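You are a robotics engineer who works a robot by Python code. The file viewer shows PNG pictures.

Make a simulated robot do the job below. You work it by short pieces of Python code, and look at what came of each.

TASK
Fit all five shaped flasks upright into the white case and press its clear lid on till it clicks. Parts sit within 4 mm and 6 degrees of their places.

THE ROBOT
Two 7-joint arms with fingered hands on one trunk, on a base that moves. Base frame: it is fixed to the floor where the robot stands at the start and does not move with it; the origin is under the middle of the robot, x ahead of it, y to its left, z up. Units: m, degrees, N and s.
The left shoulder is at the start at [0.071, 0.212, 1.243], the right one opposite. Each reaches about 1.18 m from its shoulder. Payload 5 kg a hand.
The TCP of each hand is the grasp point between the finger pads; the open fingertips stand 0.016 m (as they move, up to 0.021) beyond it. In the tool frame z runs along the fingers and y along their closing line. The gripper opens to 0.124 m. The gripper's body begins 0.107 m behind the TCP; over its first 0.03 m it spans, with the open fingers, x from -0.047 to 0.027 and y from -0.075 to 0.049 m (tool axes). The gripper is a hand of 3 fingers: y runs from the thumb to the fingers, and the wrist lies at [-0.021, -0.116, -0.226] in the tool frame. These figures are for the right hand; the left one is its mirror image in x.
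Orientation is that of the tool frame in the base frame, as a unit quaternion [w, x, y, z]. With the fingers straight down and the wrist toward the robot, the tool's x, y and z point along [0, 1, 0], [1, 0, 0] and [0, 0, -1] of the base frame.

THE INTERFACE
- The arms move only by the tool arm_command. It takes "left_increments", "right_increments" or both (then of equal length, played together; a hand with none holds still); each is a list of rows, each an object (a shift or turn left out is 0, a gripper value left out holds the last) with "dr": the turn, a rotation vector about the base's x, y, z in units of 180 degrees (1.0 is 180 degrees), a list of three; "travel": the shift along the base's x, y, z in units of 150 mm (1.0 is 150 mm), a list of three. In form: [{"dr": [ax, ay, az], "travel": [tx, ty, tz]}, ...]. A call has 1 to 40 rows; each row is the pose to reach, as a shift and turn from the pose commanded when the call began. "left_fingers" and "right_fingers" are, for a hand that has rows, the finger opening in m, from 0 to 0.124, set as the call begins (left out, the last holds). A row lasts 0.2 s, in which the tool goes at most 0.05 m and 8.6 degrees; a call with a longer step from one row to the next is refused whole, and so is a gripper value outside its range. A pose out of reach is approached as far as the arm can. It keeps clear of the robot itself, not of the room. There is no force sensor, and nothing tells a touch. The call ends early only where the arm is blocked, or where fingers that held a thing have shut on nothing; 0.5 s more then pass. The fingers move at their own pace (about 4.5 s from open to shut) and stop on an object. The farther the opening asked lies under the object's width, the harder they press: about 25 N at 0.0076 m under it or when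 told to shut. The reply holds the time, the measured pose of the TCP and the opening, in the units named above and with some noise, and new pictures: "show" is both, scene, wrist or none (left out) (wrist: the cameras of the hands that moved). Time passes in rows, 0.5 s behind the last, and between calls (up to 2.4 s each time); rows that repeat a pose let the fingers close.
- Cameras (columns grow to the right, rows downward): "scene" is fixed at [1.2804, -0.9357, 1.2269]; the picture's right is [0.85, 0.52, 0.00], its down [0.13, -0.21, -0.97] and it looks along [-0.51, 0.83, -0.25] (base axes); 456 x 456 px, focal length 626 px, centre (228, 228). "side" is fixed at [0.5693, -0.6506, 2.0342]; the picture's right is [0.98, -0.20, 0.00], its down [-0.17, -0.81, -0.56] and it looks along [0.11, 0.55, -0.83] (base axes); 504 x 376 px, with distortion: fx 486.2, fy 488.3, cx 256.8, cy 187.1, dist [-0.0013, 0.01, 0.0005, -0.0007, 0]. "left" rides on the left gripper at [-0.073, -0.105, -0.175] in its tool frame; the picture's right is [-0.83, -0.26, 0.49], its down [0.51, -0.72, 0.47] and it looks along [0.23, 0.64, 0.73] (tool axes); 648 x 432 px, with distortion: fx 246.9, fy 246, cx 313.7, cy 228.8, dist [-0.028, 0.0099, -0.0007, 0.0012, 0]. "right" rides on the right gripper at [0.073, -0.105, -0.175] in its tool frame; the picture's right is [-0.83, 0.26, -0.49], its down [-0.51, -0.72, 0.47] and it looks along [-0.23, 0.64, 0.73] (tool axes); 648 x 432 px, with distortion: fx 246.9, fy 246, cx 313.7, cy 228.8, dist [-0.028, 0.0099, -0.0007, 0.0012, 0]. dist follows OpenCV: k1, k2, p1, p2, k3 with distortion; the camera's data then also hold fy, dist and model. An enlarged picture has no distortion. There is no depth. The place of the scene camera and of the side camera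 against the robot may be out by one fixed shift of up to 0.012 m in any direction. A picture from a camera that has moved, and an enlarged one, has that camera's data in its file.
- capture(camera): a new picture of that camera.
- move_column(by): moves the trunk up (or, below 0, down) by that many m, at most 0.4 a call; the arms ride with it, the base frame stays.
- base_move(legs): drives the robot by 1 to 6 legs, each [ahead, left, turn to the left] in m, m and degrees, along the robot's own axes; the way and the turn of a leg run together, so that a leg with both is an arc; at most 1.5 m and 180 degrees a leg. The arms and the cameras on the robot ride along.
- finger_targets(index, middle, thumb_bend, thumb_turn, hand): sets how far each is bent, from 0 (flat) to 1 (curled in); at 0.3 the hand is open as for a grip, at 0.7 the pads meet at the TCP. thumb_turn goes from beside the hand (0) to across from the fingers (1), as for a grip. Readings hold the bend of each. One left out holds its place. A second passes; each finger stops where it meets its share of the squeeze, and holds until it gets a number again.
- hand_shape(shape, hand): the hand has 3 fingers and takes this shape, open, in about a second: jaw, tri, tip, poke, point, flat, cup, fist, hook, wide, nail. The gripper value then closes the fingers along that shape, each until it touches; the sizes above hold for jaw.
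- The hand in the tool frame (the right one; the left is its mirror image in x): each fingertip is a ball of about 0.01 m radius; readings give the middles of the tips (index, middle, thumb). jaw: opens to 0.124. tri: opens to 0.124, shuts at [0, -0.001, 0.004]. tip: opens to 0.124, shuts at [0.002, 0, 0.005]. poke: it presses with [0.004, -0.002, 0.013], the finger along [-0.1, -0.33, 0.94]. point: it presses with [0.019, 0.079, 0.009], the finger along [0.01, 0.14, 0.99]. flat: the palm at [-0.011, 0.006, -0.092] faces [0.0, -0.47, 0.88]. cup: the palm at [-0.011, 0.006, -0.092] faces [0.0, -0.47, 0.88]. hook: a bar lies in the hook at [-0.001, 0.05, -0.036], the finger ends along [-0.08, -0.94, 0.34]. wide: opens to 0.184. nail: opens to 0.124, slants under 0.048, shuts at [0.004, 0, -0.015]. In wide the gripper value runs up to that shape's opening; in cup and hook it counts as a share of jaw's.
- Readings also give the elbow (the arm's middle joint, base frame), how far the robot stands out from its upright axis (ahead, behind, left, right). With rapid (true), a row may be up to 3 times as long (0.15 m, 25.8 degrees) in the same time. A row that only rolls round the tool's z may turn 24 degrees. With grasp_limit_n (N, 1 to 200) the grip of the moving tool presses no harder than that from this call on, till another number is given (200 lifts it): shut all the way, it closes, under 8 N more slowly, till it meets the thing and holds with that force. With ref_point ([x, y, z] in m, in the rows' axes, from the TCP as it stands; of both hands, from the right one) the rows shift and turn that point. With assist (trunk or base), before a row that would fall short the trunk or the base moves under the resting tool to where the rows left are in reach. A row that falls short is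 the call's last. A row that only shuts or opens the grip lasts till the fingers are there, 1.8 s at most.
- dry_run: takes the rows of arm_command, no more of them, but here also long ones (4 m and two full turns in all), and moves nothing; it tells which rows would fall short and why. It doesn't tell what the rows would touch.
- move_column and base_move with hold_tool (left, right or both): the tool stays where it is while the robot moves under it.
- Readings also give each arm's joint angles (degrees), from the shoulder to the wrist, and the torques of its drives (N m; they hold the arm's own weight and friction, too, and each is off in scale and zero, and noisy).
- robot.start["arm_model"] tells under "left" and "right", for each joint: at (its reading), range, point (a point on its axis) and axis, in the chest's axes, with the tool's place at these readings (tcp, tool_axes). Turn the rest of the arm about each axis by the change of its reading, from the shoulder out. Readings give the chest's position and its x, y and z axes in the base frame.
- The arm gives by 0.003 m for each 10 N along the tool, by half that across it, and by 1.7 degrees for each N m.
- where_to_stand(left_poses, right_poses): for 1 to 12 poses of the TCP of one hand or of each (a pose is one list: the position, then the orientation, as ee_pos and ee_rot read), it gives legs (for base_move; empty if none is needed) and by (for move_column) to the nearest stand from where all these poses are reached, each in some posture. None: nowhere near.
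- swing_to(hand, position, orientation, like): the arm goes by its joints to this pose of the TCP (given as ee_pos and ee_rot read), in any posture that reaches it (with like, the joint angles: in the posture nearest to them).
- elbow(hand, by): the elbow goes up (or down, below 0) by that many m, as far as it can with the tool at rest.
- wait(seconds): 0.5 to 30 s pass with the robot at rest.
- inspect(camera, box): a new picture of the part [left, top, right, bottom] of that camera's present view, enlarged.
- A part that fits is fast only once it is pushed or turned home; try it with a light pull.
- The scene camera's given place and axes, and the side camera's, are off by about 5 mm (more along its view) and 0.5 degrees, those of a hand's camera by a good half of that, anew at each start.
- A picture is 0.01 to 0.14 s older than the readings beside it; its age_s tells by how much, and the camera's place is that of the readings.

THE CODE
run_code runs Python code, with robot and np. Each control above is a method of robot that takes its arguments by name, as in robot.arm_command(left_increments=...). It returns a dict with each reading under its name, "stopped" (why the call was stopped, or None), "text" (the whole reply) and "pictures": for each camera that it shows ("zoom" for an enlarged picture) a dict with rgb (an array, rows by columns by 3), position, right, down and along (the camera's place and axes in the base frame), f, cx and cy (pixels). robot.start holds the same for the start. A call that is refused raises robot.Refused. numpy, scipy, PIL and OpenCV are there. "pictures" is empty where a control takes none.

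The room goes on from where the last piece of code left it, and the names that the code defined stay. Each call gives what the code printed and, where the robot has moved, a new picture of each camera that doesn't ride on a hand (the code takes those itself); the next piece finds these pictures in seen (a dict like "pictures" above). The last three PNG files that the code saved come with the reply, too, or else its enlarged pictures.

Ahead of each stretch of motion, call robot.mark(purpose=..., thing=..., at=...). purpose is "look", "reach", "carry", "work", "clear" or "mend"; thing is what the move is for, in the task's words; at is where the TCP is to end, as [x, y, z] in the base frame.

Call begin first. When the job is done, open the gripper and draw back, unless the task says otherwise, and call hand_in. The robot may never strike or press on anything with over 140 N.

Request:
begin()

```text
The code runs in /workdir/runs/start0.
clock: 0.0
left_ee_pos: [0.5408, 0.2648, 0.9755]
left_ee_rot: [-0.001, 0.707, 0.708, 0.0]
left_finger_gap: 0.1237
left_shape: jaw
left_bend: [0.3, 0.3, 0.3, 0.97]
left_fingertips: [[-0.0087, 0.0715, 0.0039], [0.0163, 0.0709, 0.0041], [-0.0001, -0.0718, 0.0025]]
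left_joint angles: [42.3, 43.8, -6.9, 142.8, 38.2, -105.6, 38.8]
left_joint torques: [20.39, 24.6, 11.37, 5.41, -0.57, 1.04, 0.19]
left_elbow: [0.1988, 0.5399, 0.9149]
right_ee_pos: [0.5895, -0.2725, 1.0369]
right_ee_rot: [0.001, 0.708, 0.707, -0.001]
right_finger_gap: 0.1236
right_shape: jaw
right_bend: [0.3, 0.3, 0.3, 0.97]
right_fingertips: [[0.0086, 0.0707, 0.0041], [-0.0159, 0.0724, 0.0053], [0.0, -0.0721, 0.0017]]
right_joint angles: [65.2, 61.6, -27.0, 136.1, -127.2, 94.7, -128.2]
right_joint torques: [26.44, 17.42, 15.04, 0.76, -1.1, -1.06, -0.17]
right_elbow: [0.2461, -0.6252, 1.0739]
trunk travel left (down, up): [-0.437, 0.126]
robot x, y, heading: [0.0002, -0.0026, 0.2]
stands out: [0.685, 0.26, 0.633, 0.719]
chest position: [0.053, -0.0004, 1.2534]
chest axes: [[0.8922, 0.0, -0.4516], [0.0, 1.0, 0.0], [0.4516, 0.0, 0.8922]]
at 0 s; pictures: scene, side
```

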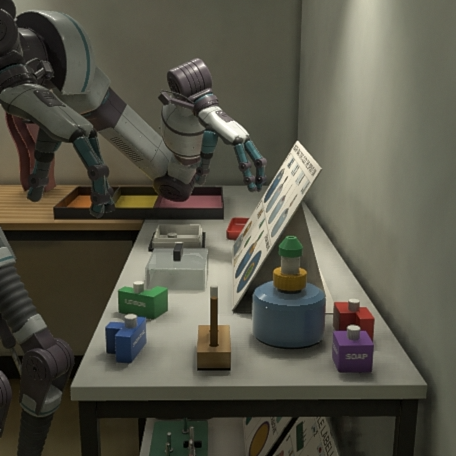

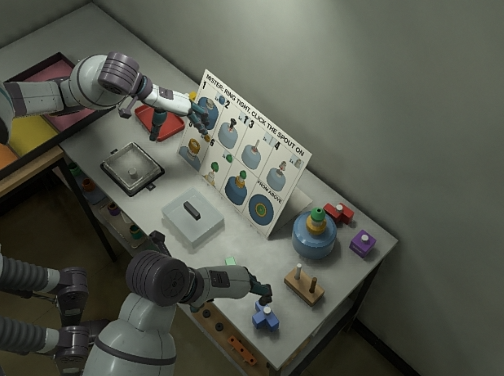

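```python
from PIL import Image
import cv2, json
def save(p,name,scale=1):
    im=Image.fromarray(np.asarray(p['rgb']).astype('uint8'))
    if scale!=1: im=im.resize((int(im.width*scale),int(im.height*scale)),Image.LANCZOS)
    im.save(name)
print(robot.start.keys())
for k,v in robot.start['pictures'].items():
    print(k,{a:b for a,b in v.items() if a!='rgb'})
print(robot.start['arm_model'])
r=robot.inspect(camera='side',box=[80,110,250,260]); z1=r['pictures']['zoom']; save(z1,'a.png')
print({a:b for a,b in z1.items() if a!='rgb'}, z1['rgb'].shape)
r=robot.inspect(camera='side',box=[215,180,405,350]); z2=r['pictures']['zoom']; save(z2,'b.png')
r=robot.inspect(camera='scene',box=[85,190,265,370]); z3=r['pictures']['zoom']; save(z3,'c.png')
```

```text
dict_keys(['stopped', 'text', 'clock', 'left_ee_pos', 'left_ee_rot', 'left_finger_gap', 'left_shape', 'left_bend', 'left_fingertips', 'left_joint angles', 'left_joint torques', 'left_elbow', 'right_ee_pos', 'right_ee_rot', 'right_finger_gap', 'right_shape', 'right_bend', 'right_fingertips', 'right_joint angles', 'right_joint torques', 'right_elbow', 'trunk travel left (down, up)', 'robot x, y, heading', 'stands out', 'chest position', 'chest axes', 'pictures', 'arm_model'])
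scene {'position': array([ 1.2804, -0.9357,  1.2269]), 'right': array([0.8526, 0.5226, 0.    ]), 'down': array([ 0.1283, -0.2093, -0.9694]), 'along': array([-0.5066,  0.8265, -0.2455]), 'f': 626.4, 'cx': 228.0, 'cy': 228.0, 'age_s': 0.109}
right {'position': array([ 0.4864, -0.1998,  1.2114]), 'right': array([ 0.2615, -0.8306,  0.4917]), 'down': array([-0.7212, -0.5067, -0.4725]), 'along': array([ 0.6416, -0.231 , -0.7315]), 'f': 246.9, 'cx': 313.7, 'cy': 228.8, 'fy': 246.0, 'dist': array([-0.028 ,  0.0099, -0.0007,  0.0012,  0.    ]), 'model': 'radial', 'age_s': 0.049}
left {'position': array([0.4348, 0.1921, 1.1511]), 'right': array([-0.2607, -0.8304, -0.4924]), 'down': array([-0.7224,  0.5061, -0.4711]), 'along': array([ 0.6404,  0.2329, -0.7319]), 'f': 246.9, 'cx': 313.7, 'cy': 228.8, 'fy': 246.0, 'dist': array([-0.028 ,  0.0099, -0.0007,  0.0012,  0.    ]), 'model': 'radial', 'age_s': 0.05}
side {'position': array([ 0.5693, -0.6506,  2.0342]), 'right': array([ 0.9791, -0.2033,  0.    ]), 'down': array([-0.1686, -0.8119, -0.5589]), 'along': array([ 0.1136,  0.5472, -0.8292]), 'f': 486.2, 'cx': 256.8, 'cy': 187.1, 'fy': 488.3, 'dist': array([-0.0013,  0.01  ,  0.0005, -0.0007,  0.    ]), 'model': 'radial', 'age_s': 0.098}
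{'left': {'at': [42.33, 43.75, -6.86, 142.8, 38.16, -105.6, 38.77], 'range': [[-66.0, 170.0], [-23.0, 147.0], [-147.0, 147.0], [2.0, 144.0], [-164.0, 164.0], [-115.0, 115.0], [-172.0, 172.0]], 'point': [[0.02, 0.1279, 0.0], [0.02, 0.2117, 0.0], [0.0898, 0.311, -0.0766], [0.2811, 0.5395, -0.2336], [0.3269, 0.4668, -0.1158], [0.3539, 0.2857, 0.1222], [0.4033, 0.2857, 0.0979]], 'axis': [[0.0, -1.0, 0.0], [0.7393, 0.0, 0.6734], [-0.4864, -0.6916, 0.534], [0.3741, -0.7171, -0.588], [-0.0899, 0.603, -0.7927], [-0.2761, -0.7798, -0.5619], [-0.8975, 0.0, 0.441]], 'slides': [False, False, False, False, False, False, False], 'tcp': [0.559, 0.2644, -0.0268], 'tool_axes': [[-0.0001, 1.0, -0.0002], [0.8923, 0.0002, 0.4514], [0.4514, -0.0001, -0.8923]]}, 'right': {'at': [65.22, 61.56, -27.0, 136.13, -127.18, 94.67, -128.15], 'range': [[-66.0, 170.0], [-23.0, 147.0], [-147.0, 147.0], [2.0, 144.0], [-164.0, 164.0], [-115.0, 115.0], [-172.0, 172.0]], 'point': [[0.02, -0.128, 0.0], [0.02, -0.2117, 0.0], [0.082, -0.3379, -0.0287], [0.2533, -0.6246, -0.0725], [0.3111, -0.5302, 0.0223], [0.3706, -0.2948, 0.1991], [0.42, -0.2948, 0.1748]], 'axis': [[0.0, -1.0, 0.0], [-0.4192, 0.0, -0.9079], [0.4324, -0.8793, -0.1996], [-0.521, -0.4243, 0.7406], [0.1983, 0.7837, 0.5886], [-0.3465, 0.6178, -0.7059], [0.8977, -0.0001, -0.4407]], 'slides': [False, False, False, False, False, False, False], 'tcp': [0.5758, -0.2735, 0.0502], 'tool_axes': [[0.0001, 1.0, 0.0], [0.8922, -0.0001, 0.4517], [0.4517, 0.0, -0.8922]]}}
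{'position': array([ 0.5693, -0.6506,  2.0342]), 'right': array([ 0.9791, -0.2033,  0.    ]), 'down': array([-0.1686, -0.8119, -0.5589]), 'along': array([ 0.1136,  0.5472, -0.8292]), 'f': 1225.3, 'cx': 483.0, 'cy': 193.4, 'age_s': 0.098} (376, 504, 3)
at 0 s; pictures: a.png, b.png, c.png
```

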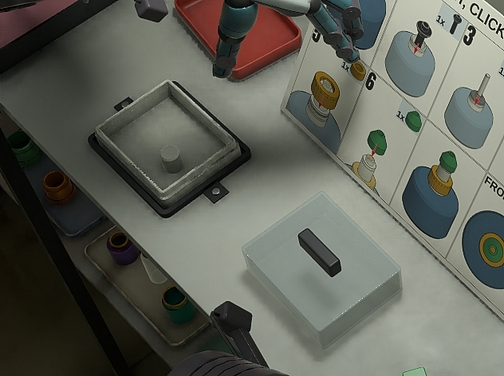

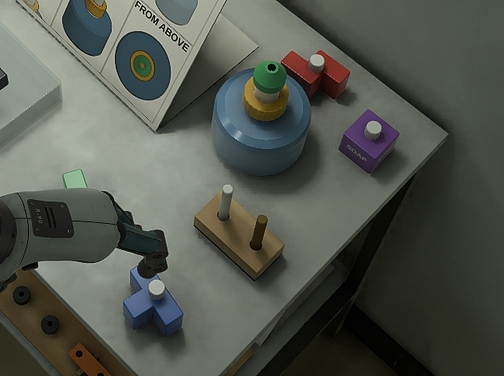

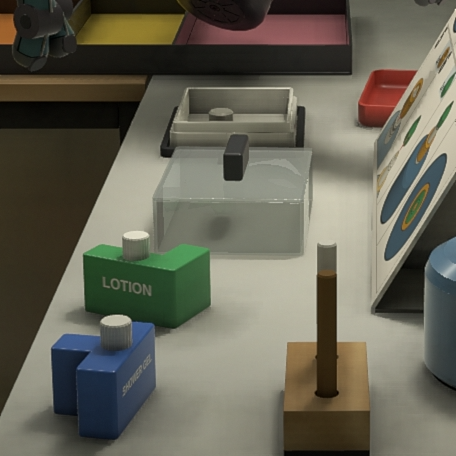

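```python
L=robot.capture(camera='left')['pictures']['left']; R=robot.capture(camera='right')['pictures']['right']
save(L,'a.png',1.6); save(R,'b.png',1.6)
r=robot.inspect(camera='side',box=[130,40,290,170]); z1=r['pictures']['zoom']; save(z1,'c.png',1.6)
```

```text
at 0 s; pictures: a.png, b.png, c.png
```

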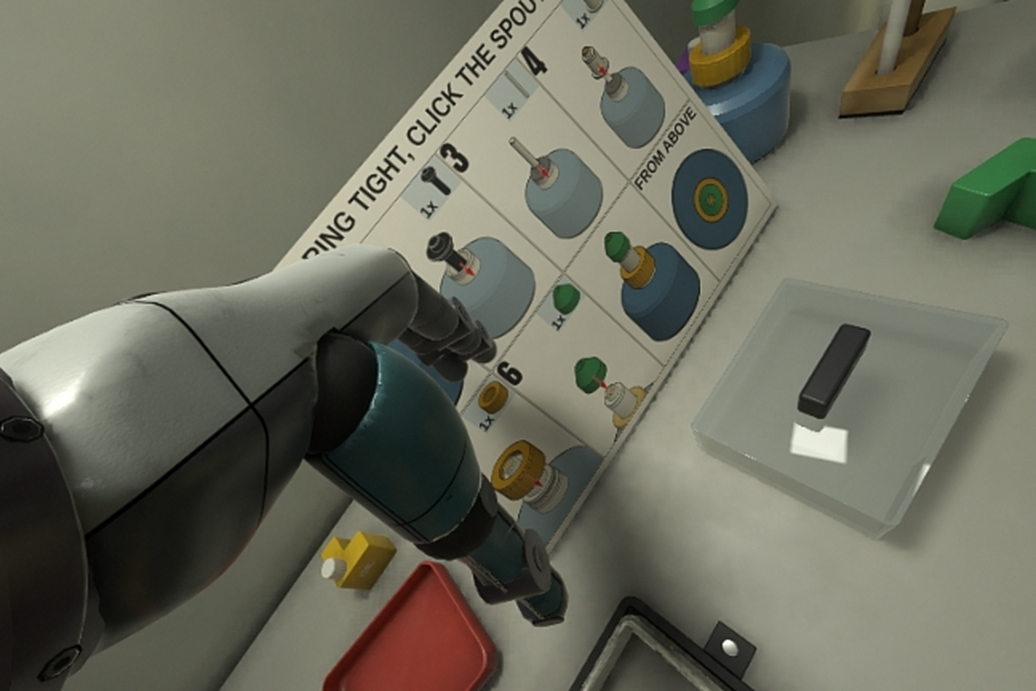

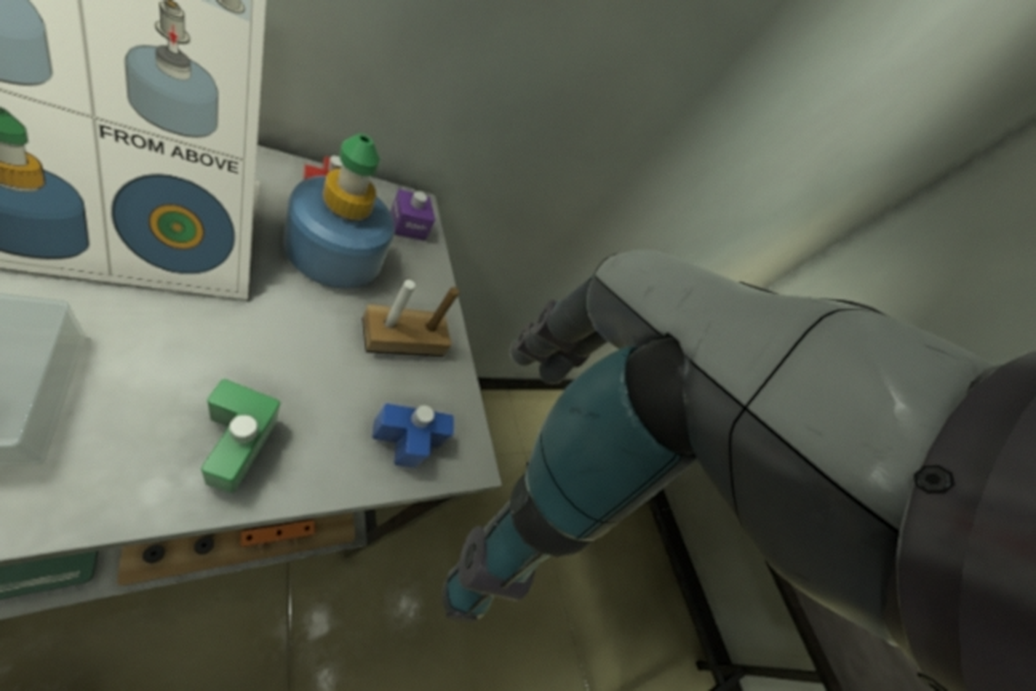

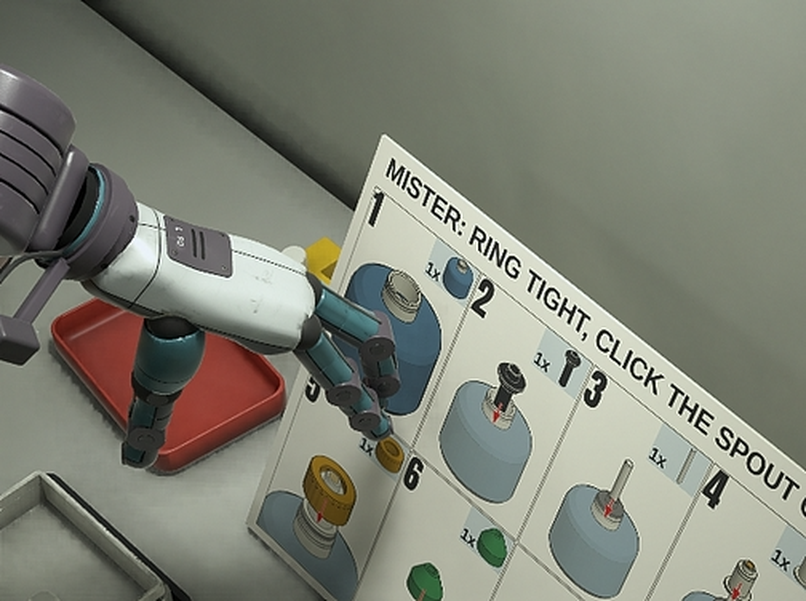

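```python
Z={}
def zoom(cam,box,key=None,name=None,scale=2):
    z=robot.inspect(camera=cam,box=[int(b) for b in box])['pictures']['zoom']
    if key: Z[key]=z
    if name: save(z,name,scale)
    return z
z=zoom('left',[185,320,265,380],'Lyel','a.png',1.5); print(z['rgb'].shape, z['f'],z['cx'],z['cy'])
z=zoom('side',[310,192,390,262],'Srp','b.png',2); print(z['rgb'].shape, z['f'],z['cx'],z['cy'])
z=zoom('side',[90,135,174,200],'Scase','c.png',2); print(z['rgb'].shape, z['f'],z['cx'],z['cy'])
```

```text
(436, 648, 3) 1727.9 953.9 -644.2
(376, 504, 3) 2626.9 -251.9 -26.5
(376, 504, 3) 2825.1 976.8 301.5
at 0 s; pictures: a.png, b.png, c.png
```

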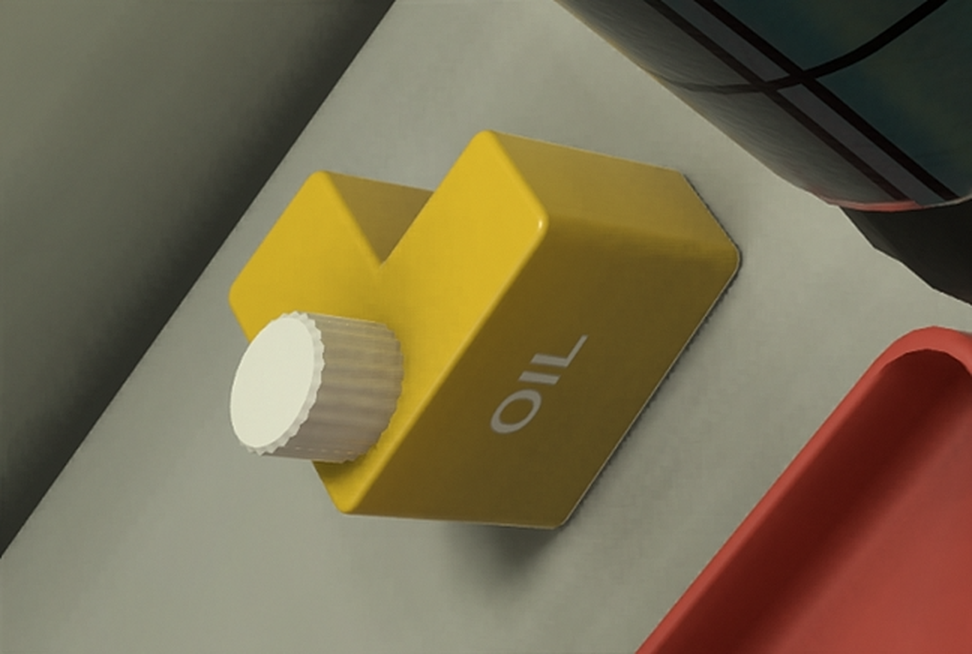

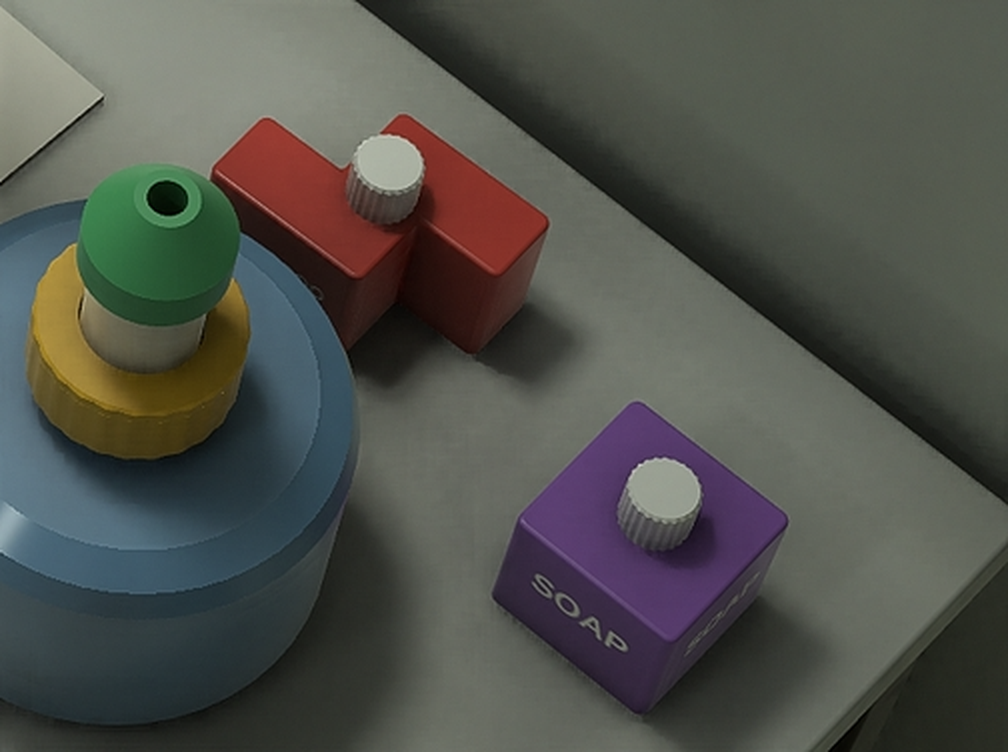

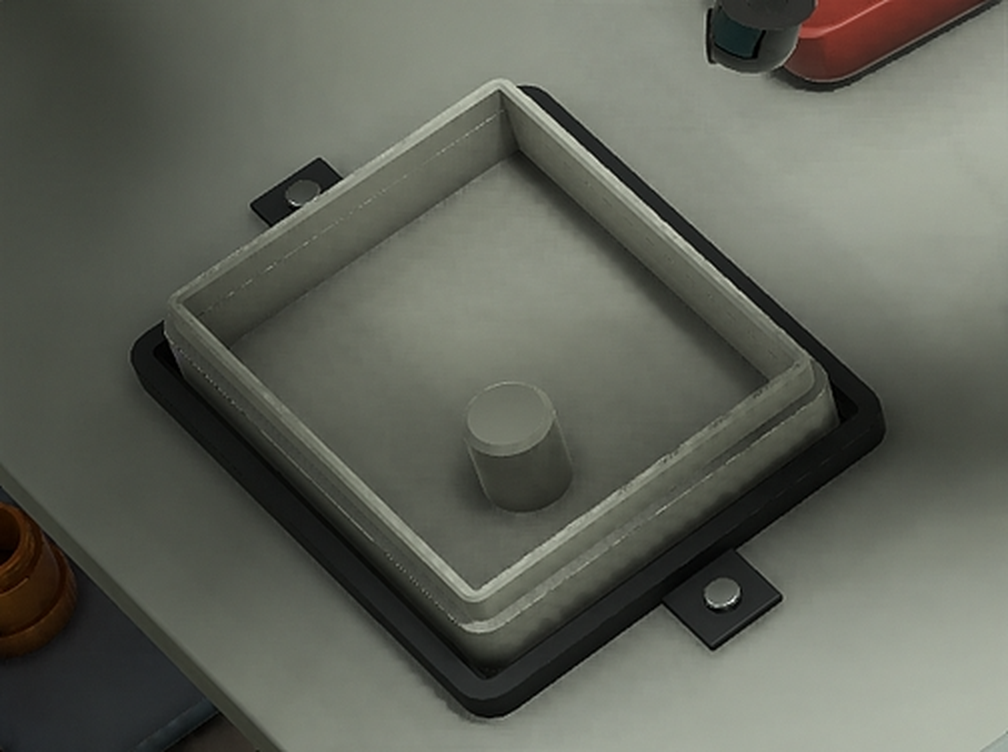

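```python
z=zoom('right',[110,225,200,315],'Rgreen','a.png',1.5); print(z['rgb'].shape, z['f'],z['cx'],z['cy'])
z=zoom('right',[215,235,305,305],'Rblue','b.png',1.5); print(z['rgb'].shape, z['f'],z['cx'],z['cy'])
z=zoom('side',[225,280,309,343],'Sblue','c.png',2); print(z['rgb'].shape, z['f'],z['cx'],z['cy'])
```

```text
(436, 648, 3) 1169.1 1087.1 17.9
(436, 648, 3) 1518.1 656.6 -38.2
(376, 504, 3) 2916.9 190.6 -554.7
at 0 s; pictures: a.png, b.png, c.png
```

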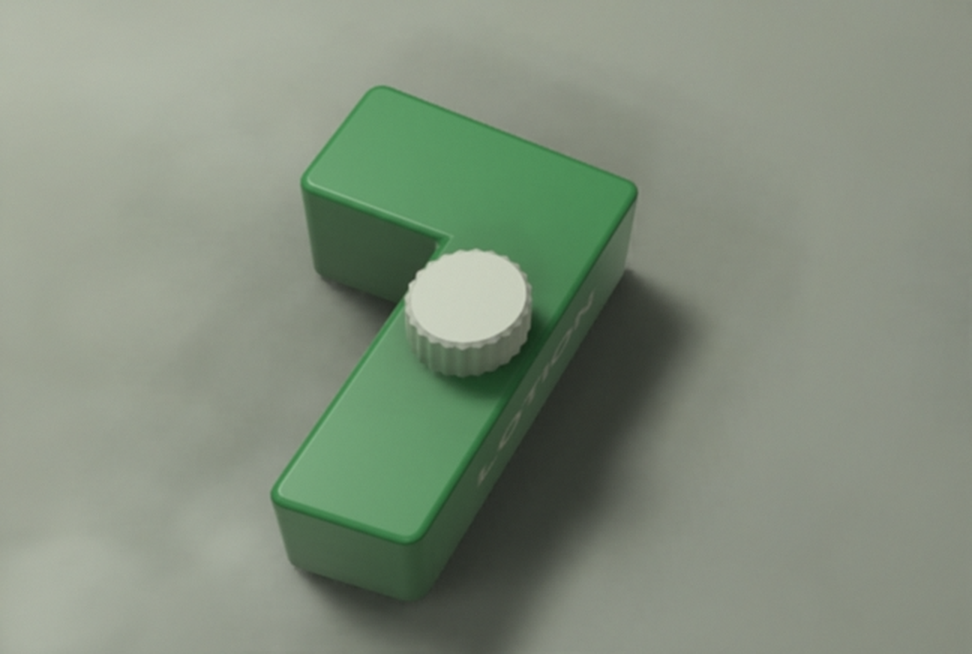

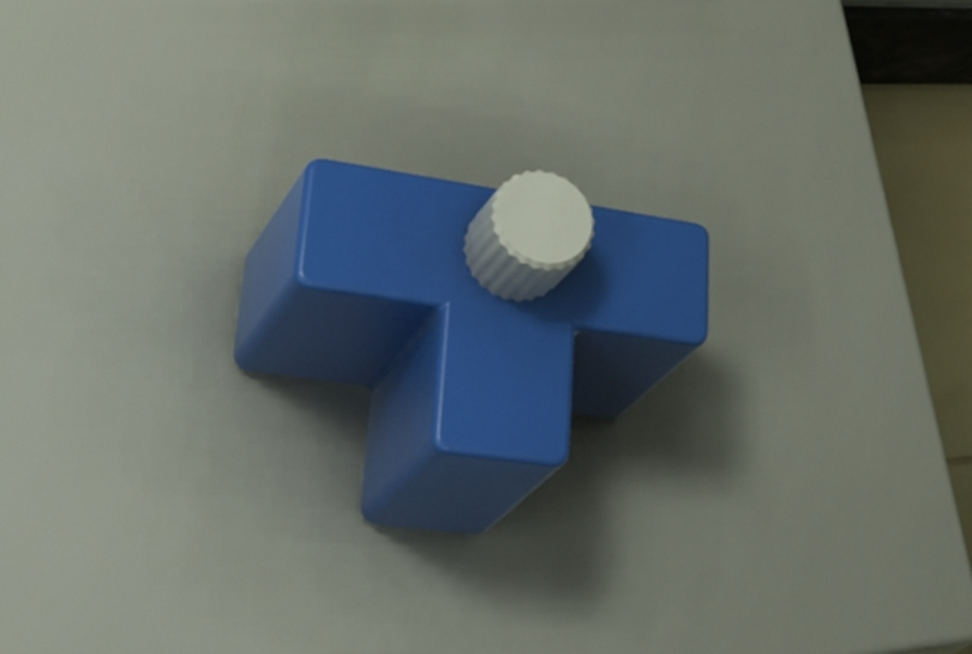

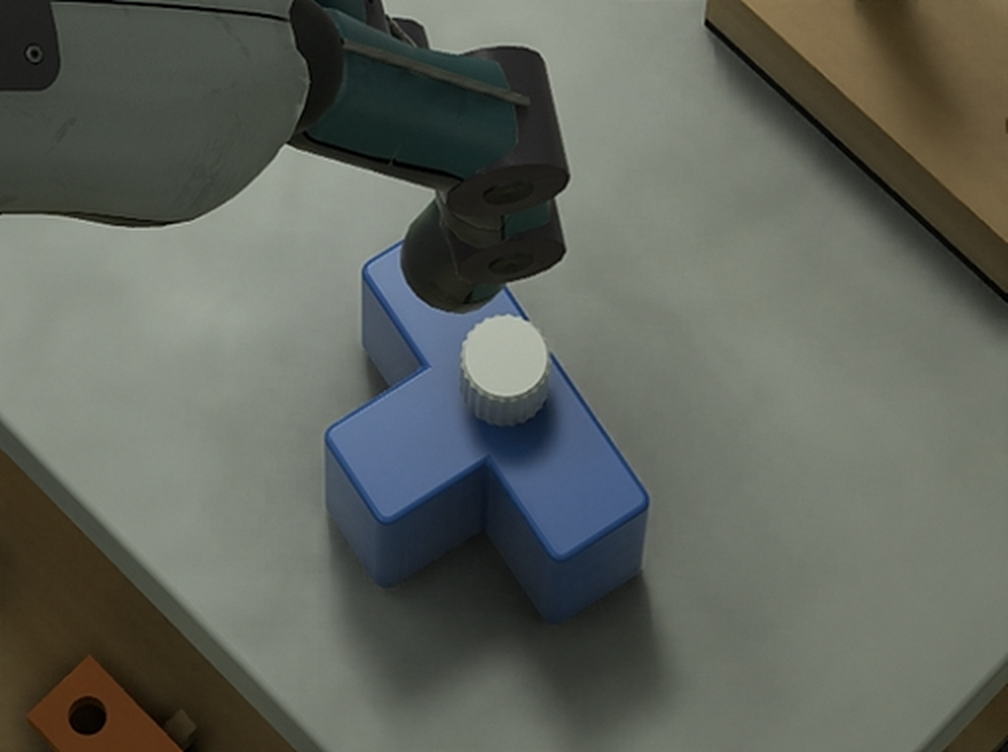

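```python
z=zoom('scene',[95,275,185,365],'Cgb','a.png',2); print(z['rgb'].shape, z['f'],z['cx'],z['cy'])
z=zoom('scene',[310,290,400,380],'Crp','b.png',2); print(z['rgb'].shape, z['f'],z['cx'],z['cy'])
z=zoom('scene',[138,215,218,295],'Ccase','c.png',2); print(z['rgb'].shape, z['f'],z['cx'],z['cy'])
```

```text
(456, 456, 3) 3173.9 673.9 -238.1
(456, 456, 3) 3173.9 -415.5 -314.1
(456, 456, 3) 3570.6 513.0 74.1
at 0 s; pictures: a.png, b.png, c.png
```

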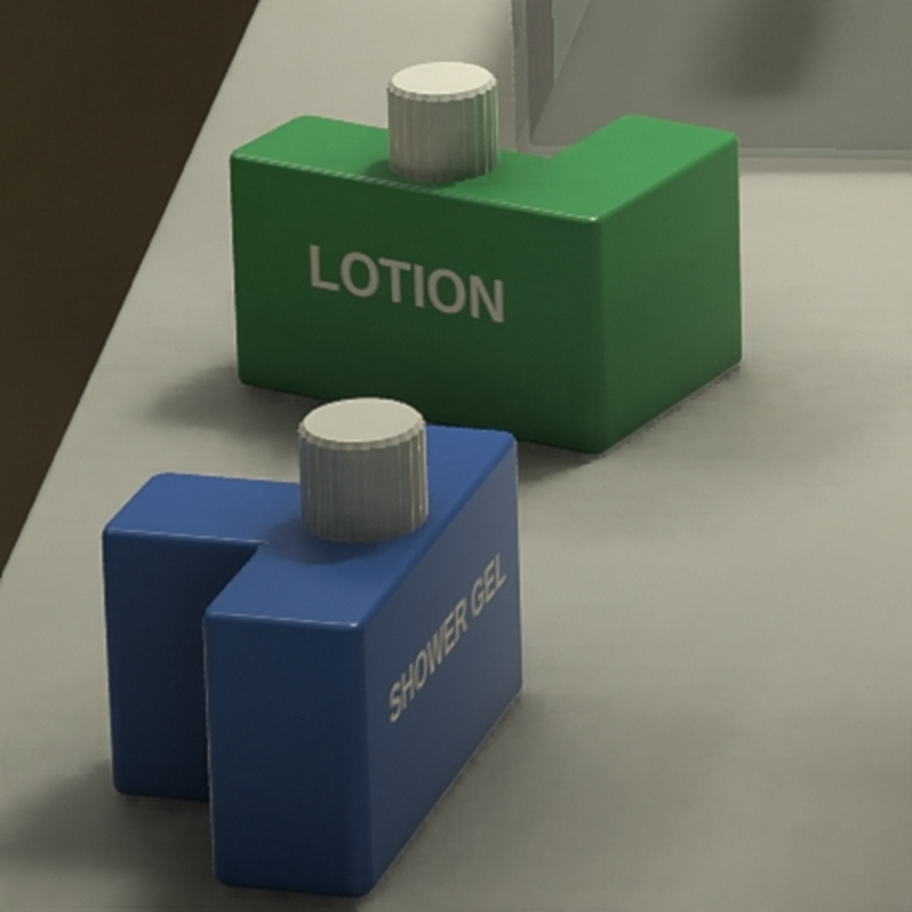

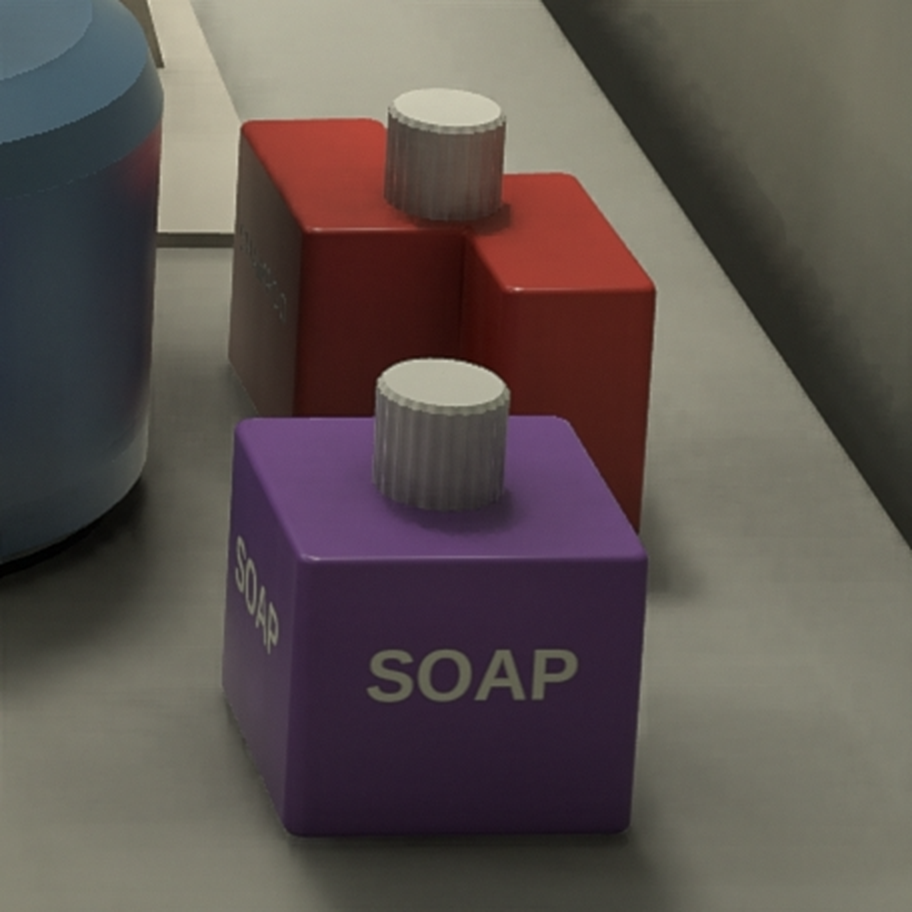

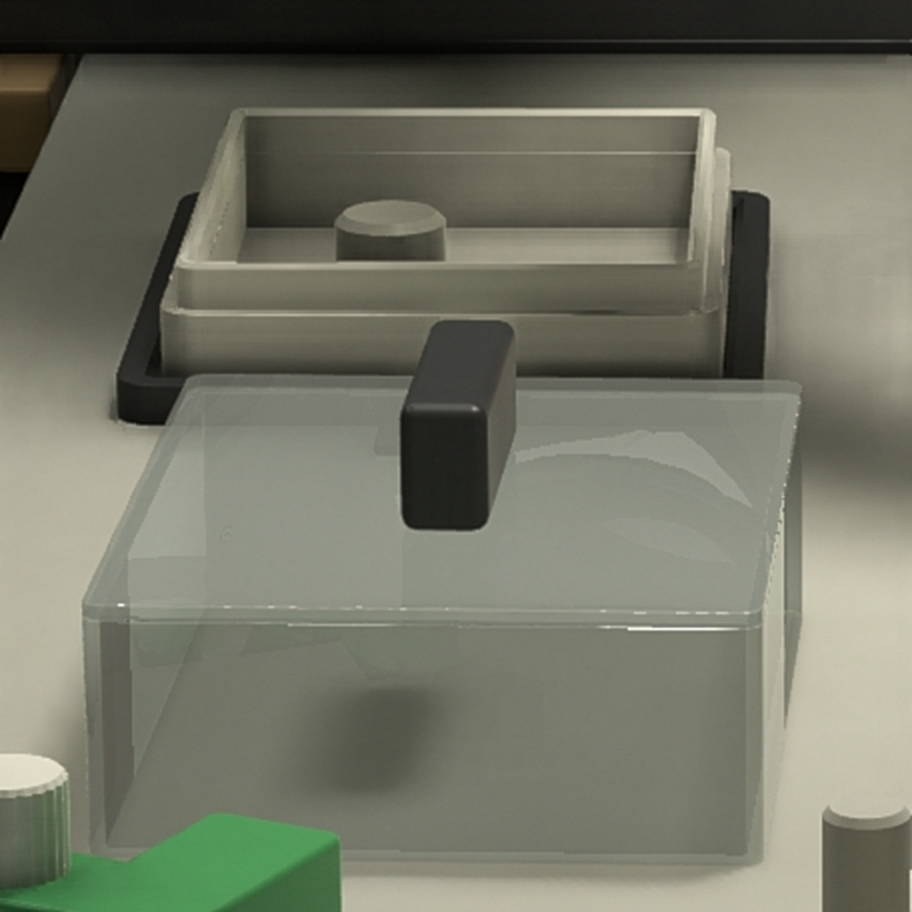

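```python
np.set_printoptions(precision=4,suppress=True,linewidth=150)
from scipy.spatial.transform import Rotation as Rot
from scipy.optimize import least_squares
def camR(p):
    M=np.array([p['right'],p['down'],p['along']],float).T
    u,s,vt=np.linalg.svd(M); return u@vt
def ray(p,u,v,s=1):
    u=(u+0.5)/s-0.5; v=(v+0.5)/s-0.5
    fy=p.get('fy',p['f'])
    if 'dist' in p:
        K=np.array([[p['f'],0,p['cx']],[0,fy,p['cy']],[0,0,1]])
        x,y=cv2.undistortPoints(np.array([[[u,v]]],float),K,np.array(p['dist']))[0,0]
    else: x=(u-p['cx'])/p['f']; y=(v-p['cy'])/fy
    d=camR(p)@np.array([x,y,1]); return np.array(p['position'],float),d/np.linalg.norm(d)
def onz(p,u,v,z,s=1):
    o,d=ray(p,u,v,s); return o+d*(z-o[2])/d[2]
def proj(p,X,s=1):
    X=np.atleast_2d(X); c=(X-p['position'])@camR(p)
    x=c[:,0]/c[:,2]; y=c[:,1]/c[:,2]
    if 'dist' in p:
        k1,k2,p1,p2,k3=p['dist']; r2=x*x+y*y; f=1+k1*r2+k2*r2*r2
        x,y=x*f+2*p1*x*y+p2*(r2+2*x*x), y*f+p1*(r2+2*y*y)+2*p2*x*y
    return (np.c_[x*p['f']+p['cx'],y*p.get('fy',p['f'])+p['cy']]+0.5)*s-0.5
def tri(obs):
    A=np.zeros((3,3)); b=np.zeros(3); rs=[ray(*o) for o in obs]
    for o,d in rs:
        M=np.eye(3)-np.outer(d,d); A+=M; b+=M@o
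    X=np.linalg.solve(A,b)
    return X,[round(float(np.linalg.norm(np.cross(X-o,d))),4) for o,d in rs]
print('blue cap',tri([(Z['Sblue'],506,356,2),(Z['Rblue'],543,218,1.5),(Z['Cgb'],362,421,2)]))
print('blue cap',tri([(Z['Rblue'],543,218,1.5),(Z['Cgb'],362,421,2)]))
print('blue cap',tri([(Z['Sblue'],506,356,2),(Z['Cgb'],362,421,2)]))
print('green cap',tri([(Z['Rgreen'],470,297,1.5),(Z['Cgb'],442,79,2)]))
print('red cap',tri([(Z['Srp'],389,163,2),(Z['Crp'],447,108,2)]))
print('purple cap',tri([(Z['Srp'],664,487,2),(Z['Crp'],443,383,2)]))
print('purple top corner',tri([(Z['Srp'],670,641,2),(Z['Crp'],299,559,2)]))
print('purple bot corner',tri([(Z['Srp'],641,716,2),(Z['Crp'],287,837,2)]))
print('blue bot corner',tri([(Z['Sblue'],555,626,2),(Z['Cgb'],214,886,2)]))
print('blue top corner',tri([(Z['Sblue'],558,564,2),(Z['Cgb'],205,617,2)]))
for a,b in [((475,600),(176,266)),((814,364),(701,266)),((500,78),(714,109)),((167,301),(233,109))]:
    print('case',tri([(Z['Scase'],*a,2),(Z['Ccase'],*b,2)]))
print('post',tri([(Z['Scase'],510,415,2),(Z['Ccase'],390,213,2)]))
```

```text
blue cap (array([ 0.6828, -0.2469,  0.8625]), [0.0061, 0.0049, 0.0034])
blue cap (array([ 0.6863, -0.2515,  0.8611]), [0.0004, 0.0004])
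blue cap (array([ 0.6799, -0.2406,  0.8569]), [0.002, 0.002])
green cap (array([ 0.5975, -0.1248,  0.8615]), [0.0006, 0.0006])
red cap (array([0.9466, 0.0129, 0.8535]), [0.001, 0.001])
purple cap (array([ 0.9862, -0.0938,  0.853 ]), [0.0014, 0.0014])
purple top corner (array([ 0.9787, -0.1287,  0.837 ]), [0.0018, 0.0018])
purple bot corner (array([ 0.9791, -0.1288,  0.7933]), [0.0021, 0.0021])
blue bot corner (array([ 0.6826, -0.2804,  0.7972]), [0.0027, 0.0027])
blue top corner (array([ 0.6825, -0.2803,  0.8402]), [0.002, 0.002])
case (array([0.3613, 0.2206, 0.8305]), [0.0016, 0.0016])
case (array([0.4542, 0.2803, 0.8294]), [0.0004, 0.0004])
case (array([0.3792, 0.3958, 0.8296]), [0.0001, 0.0001])
case (array([0.2873, 0.3348, 0.8309]), [0.0007, 0.0007])
post (array([0.3742, 0.2783, 0.8308]), [0.0009, 0.0009])
at 0 s; pictures: none, as the robot has not moved
```

```python
pts={'blue':('Rblue',1.5,0.8445,[(311,158),(708,226),(708,342),(574,329),(569,463),(436,451),(447,303),(299,283)]),
'green':('Rgreen',1.5,0.8445,[(376,83),(640,187),(416,547),(270,497),(449,238),(299,186)]),
'red':('Srp',2,0.837,[(209,172),(266,116),(347,171),(402,113),(551,220),(498,277),(415,219),(357,279)]),
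'purple':('Srp',2,0.837,[(517,522),(637,399),(791,518),(670,643)]),
'yellow':('Lyel',1.5,0.8445,[(485,127),(548,222),(344,517),(226,299),(320,168),(381,265)]),
'case':('Scase',2,0.830,[(475,600),(814,364),(500,78),(167,301),(510,415)]),
}
for k,(c,s,z,P) in pts.items():
    X=np.array([onz(Z[c],*p,z,s) for p in P]); print(k); 
    for i in range(len(X)):
        d=X[(i+1)%len(X)]-X[i]; print('  ',X[i][:2],round(np.linalg.norm(d),4),round(np.degrees(np.arctan2(d[1],d[0])),1))
print('yel cap',onz(Z['Lyel'],276,382,0.8615,1.5))
S=robot.capture(camera='side')['pictures']['side']
def ortho(p,z,x0,x1,y0,y1,res):
    xs=np.arange(x1,x0,-res); ys=np.arange(y1,y0,-res)
    XX,YY=np.meshgrid(xs,ys,indexing='ij')
    uv=proj(p,np.c_[XX.ravel(),YY.ravel(),np.full(XX.size,z)]).astype('float32')
    return cv2.remap(np.asarray(p['rgb']).astype('uint8'),uv[:,0].reshape(XX.shape),uv[:,1].reshape(XX.shape),cv2.INTER_CUBIC)
im=ortho(S,0.795,-0.2,1.2,-0.6,1.0,0.0015).copy()
for x in np.arange(-0.2,1.21,0.1):
    r_=int((1.2-x)/0.0015); cv2.line(im,(0,r_),(im.shape[1],r_),(255,255,0),1); cv2.putText(im,'%.1f'%x,(0,r_-2),0,0.45,(255,255,255))
for y in np.arange(-0.6,1.01,0.1):
    c_=int((1.0-y)/0.0015); cv2.line(im,(c_,0),(c_,im.shape[0]),(255,255,0),1); cv2.putText(im,'%.1f'%y,(c_+2,12),0,0.45,(255,255,255))
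Image.fromarray(im).save('a.png')
```

```text
blue
   [ 0.6839 -0.2129] 0.0752 -68.9
   [ 0.7109 -0.2831] 0.0232 -158.4
   [ 0.6893 -0.2916] 0.026 113.8
   [ 0.6788 -0.2678] 0.0246 -158.7
   [ 0.6558 -0.2768] 0.0236 112.6
   [ 0.6468 -0.255 ] 0.0267 20.9
   [ 0.6717 -0.2455] 0.0257 111.8
   [ 0.6621 -0.2216] 0.0234 21.7
green
   [ 0.6305 -0.0838] 0.0493 -84.0
   [ 0.6356 -0.1328] 0.075 -173.7
   [ 0.561 -0.141] 0.0235 94.9
   [ 0.559  -0.1176] 0.0517 6.2
   [ 0.6105 -0.112 ] 0.0256 97.5
   [ 0.6071 -0.0867] 0.0236 6.9
red
   [0.9049 0.03  ] 0.0243 34.9
   [0.9248 0.0439] 0.0266 -52.4
   [0.9411 0.0228] 0.0246 36.3
   [0.9609 0.0373] 0.0495 -54.5
   [ 0.9897 -0.0029] 0.0237 -144.0
   [ 0.9705 -0.0168] 0.0269 126.8
   [0.9544 0.0048] 0.0251 -144.6
   [ 0.9339 -0.0098] 0.0493 126.1
purple
   [ 0.953  -0.0872] 0.0502 33.9
   [ 0.9946 -0.0592] 0.0495 -56.3
   [ 1.022  -0.1004] 0.0501 -146.7
   [ 0.9801 -0.1279] 0.0489 123.8
yellow
   [0.6108 0.4982] 0.023 -148.1
   [0.5913 0.486 ] 0.0497 122.5
   [0.5645 0.528 ] 0.0491 32.6
   [0.6059 0.5544] 0.0242 -58.0
   [0.6187 0.5339] 0.0246 -146.8
   [0.5982 0.5204] 0.0256 -60.5
case
   [0.3621 0.2225] 0.1089 32.0
   [0.4545 0.2802] 0.1375 123.2
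   [0.3792 0.3953] 0.1091 -147.2
   [0.2875 0.3362] 0.1038 -32.9
   [0.3747 0.2798] 0.0587 -102.3
yel cap [0.5804 0.5233 0.8615]
at 0 s; pictures: a.png
```

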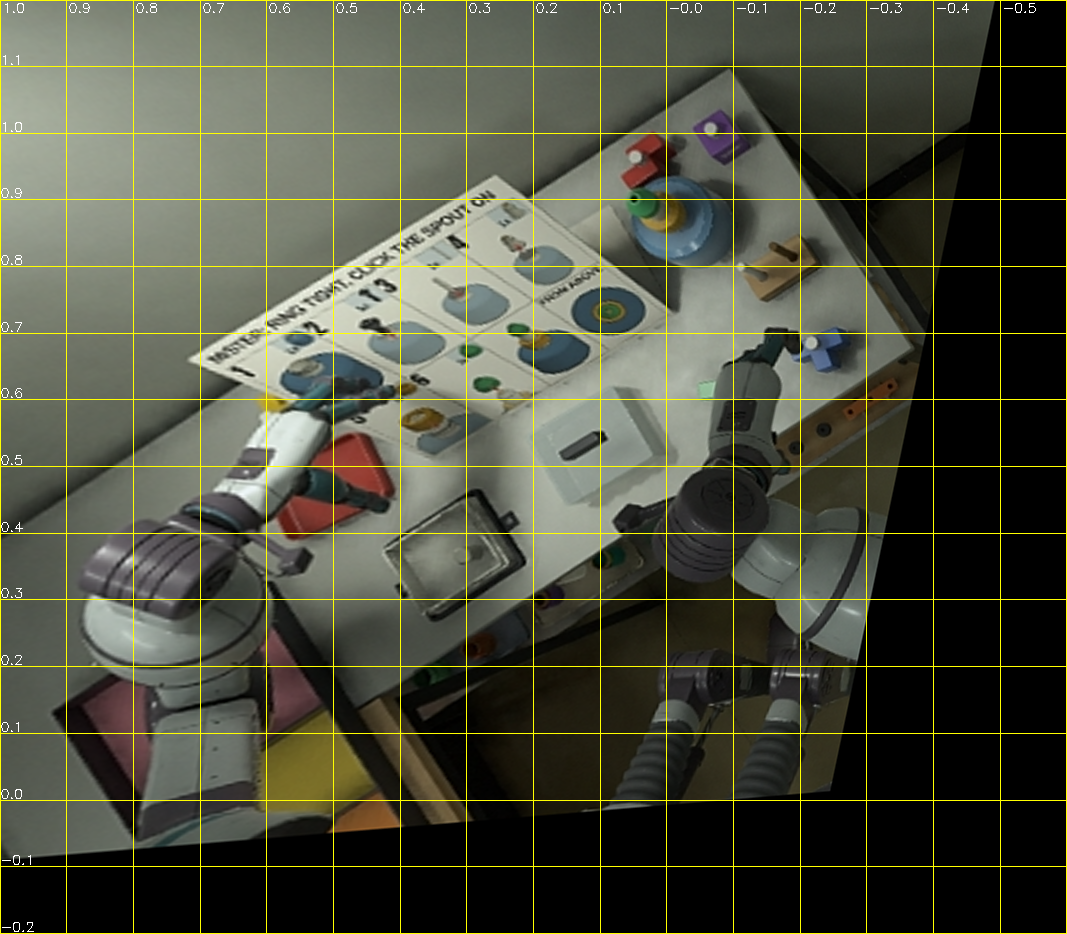

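```python
shapes={'green':([(-1,0),(0,0),(1,0),(1,1)],6.3),'blue':([(0,-1),(0,0),(0,1),(-1,0)],21.4),
'red':([(-.5,1),(-.5,0),(.5,0),(.5,-1)],35.5),'purple':([(-.5,-.5),(-.5,.5),(.5,-.5),(.5,.5)],33.6),'yellow':([(0,-1),(0,0),(1,0)],32.5)}
free={(i,j) for i in range(4) for j in range(5)}-{(1,1)}
pl={}
for k,(c,a) in shapes.items():
    pl[k]=[]; seen_=set()
    for q in range(4):
        cc=np.array(c,float)
        for _ in range(q): cc=np.c_[-cc[:,1],cc[:,0]]
        for t in free:
            o=np.array(t)-cc[0]; cells=frozenset(map(tuple,np.round(cc+o).astype(int).tolist()))
            if cells<=free and cells not in seen_: seen_.add(cells); pl[k].append((q,tuple(o),cells))
sols=[]
def rec(ks,used,cur):
    if not ks: sols.append(dict(cur)); return
    for p in pl[ks[0]]:
        if not p[2]&used: rec(ks[1:],used|p[2],cur+[(ks[0],p)])
rec(list(shapes),frozenset(),[])
for s in sols:
    print({k:(v[0]*90,[float(x) for x in v[1]]) for k,v in s.items()})
    for i in range(3,-1,-1): print(' '.join(next((k[0] for k,v in s.items() if (i,j) in v[2]),'#') for j in range(4,-1,-1)))
z=zoom('scene',[185,100,285,200],'Clhand','a.png',2)
z=zoom('scene',[15,110,125,220],'Crhand','b.png',2)
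z=zoom('side',[135,85,219,148],'Slhand','c.png',2)
```

```text
{'green': (270, [0.0, 1.0]), 'blue': (90, [2.0, 4.0]), 'red': (0, [0.5, 3.0]), 'purple': (0, [2.5, 0.5]), 'yellow': (180, [3.0, 2.0])}
b y y p p
b b y p p
b r r # g
r r g g g
at 0 s; pictures: a.png, b.png, c.png
```

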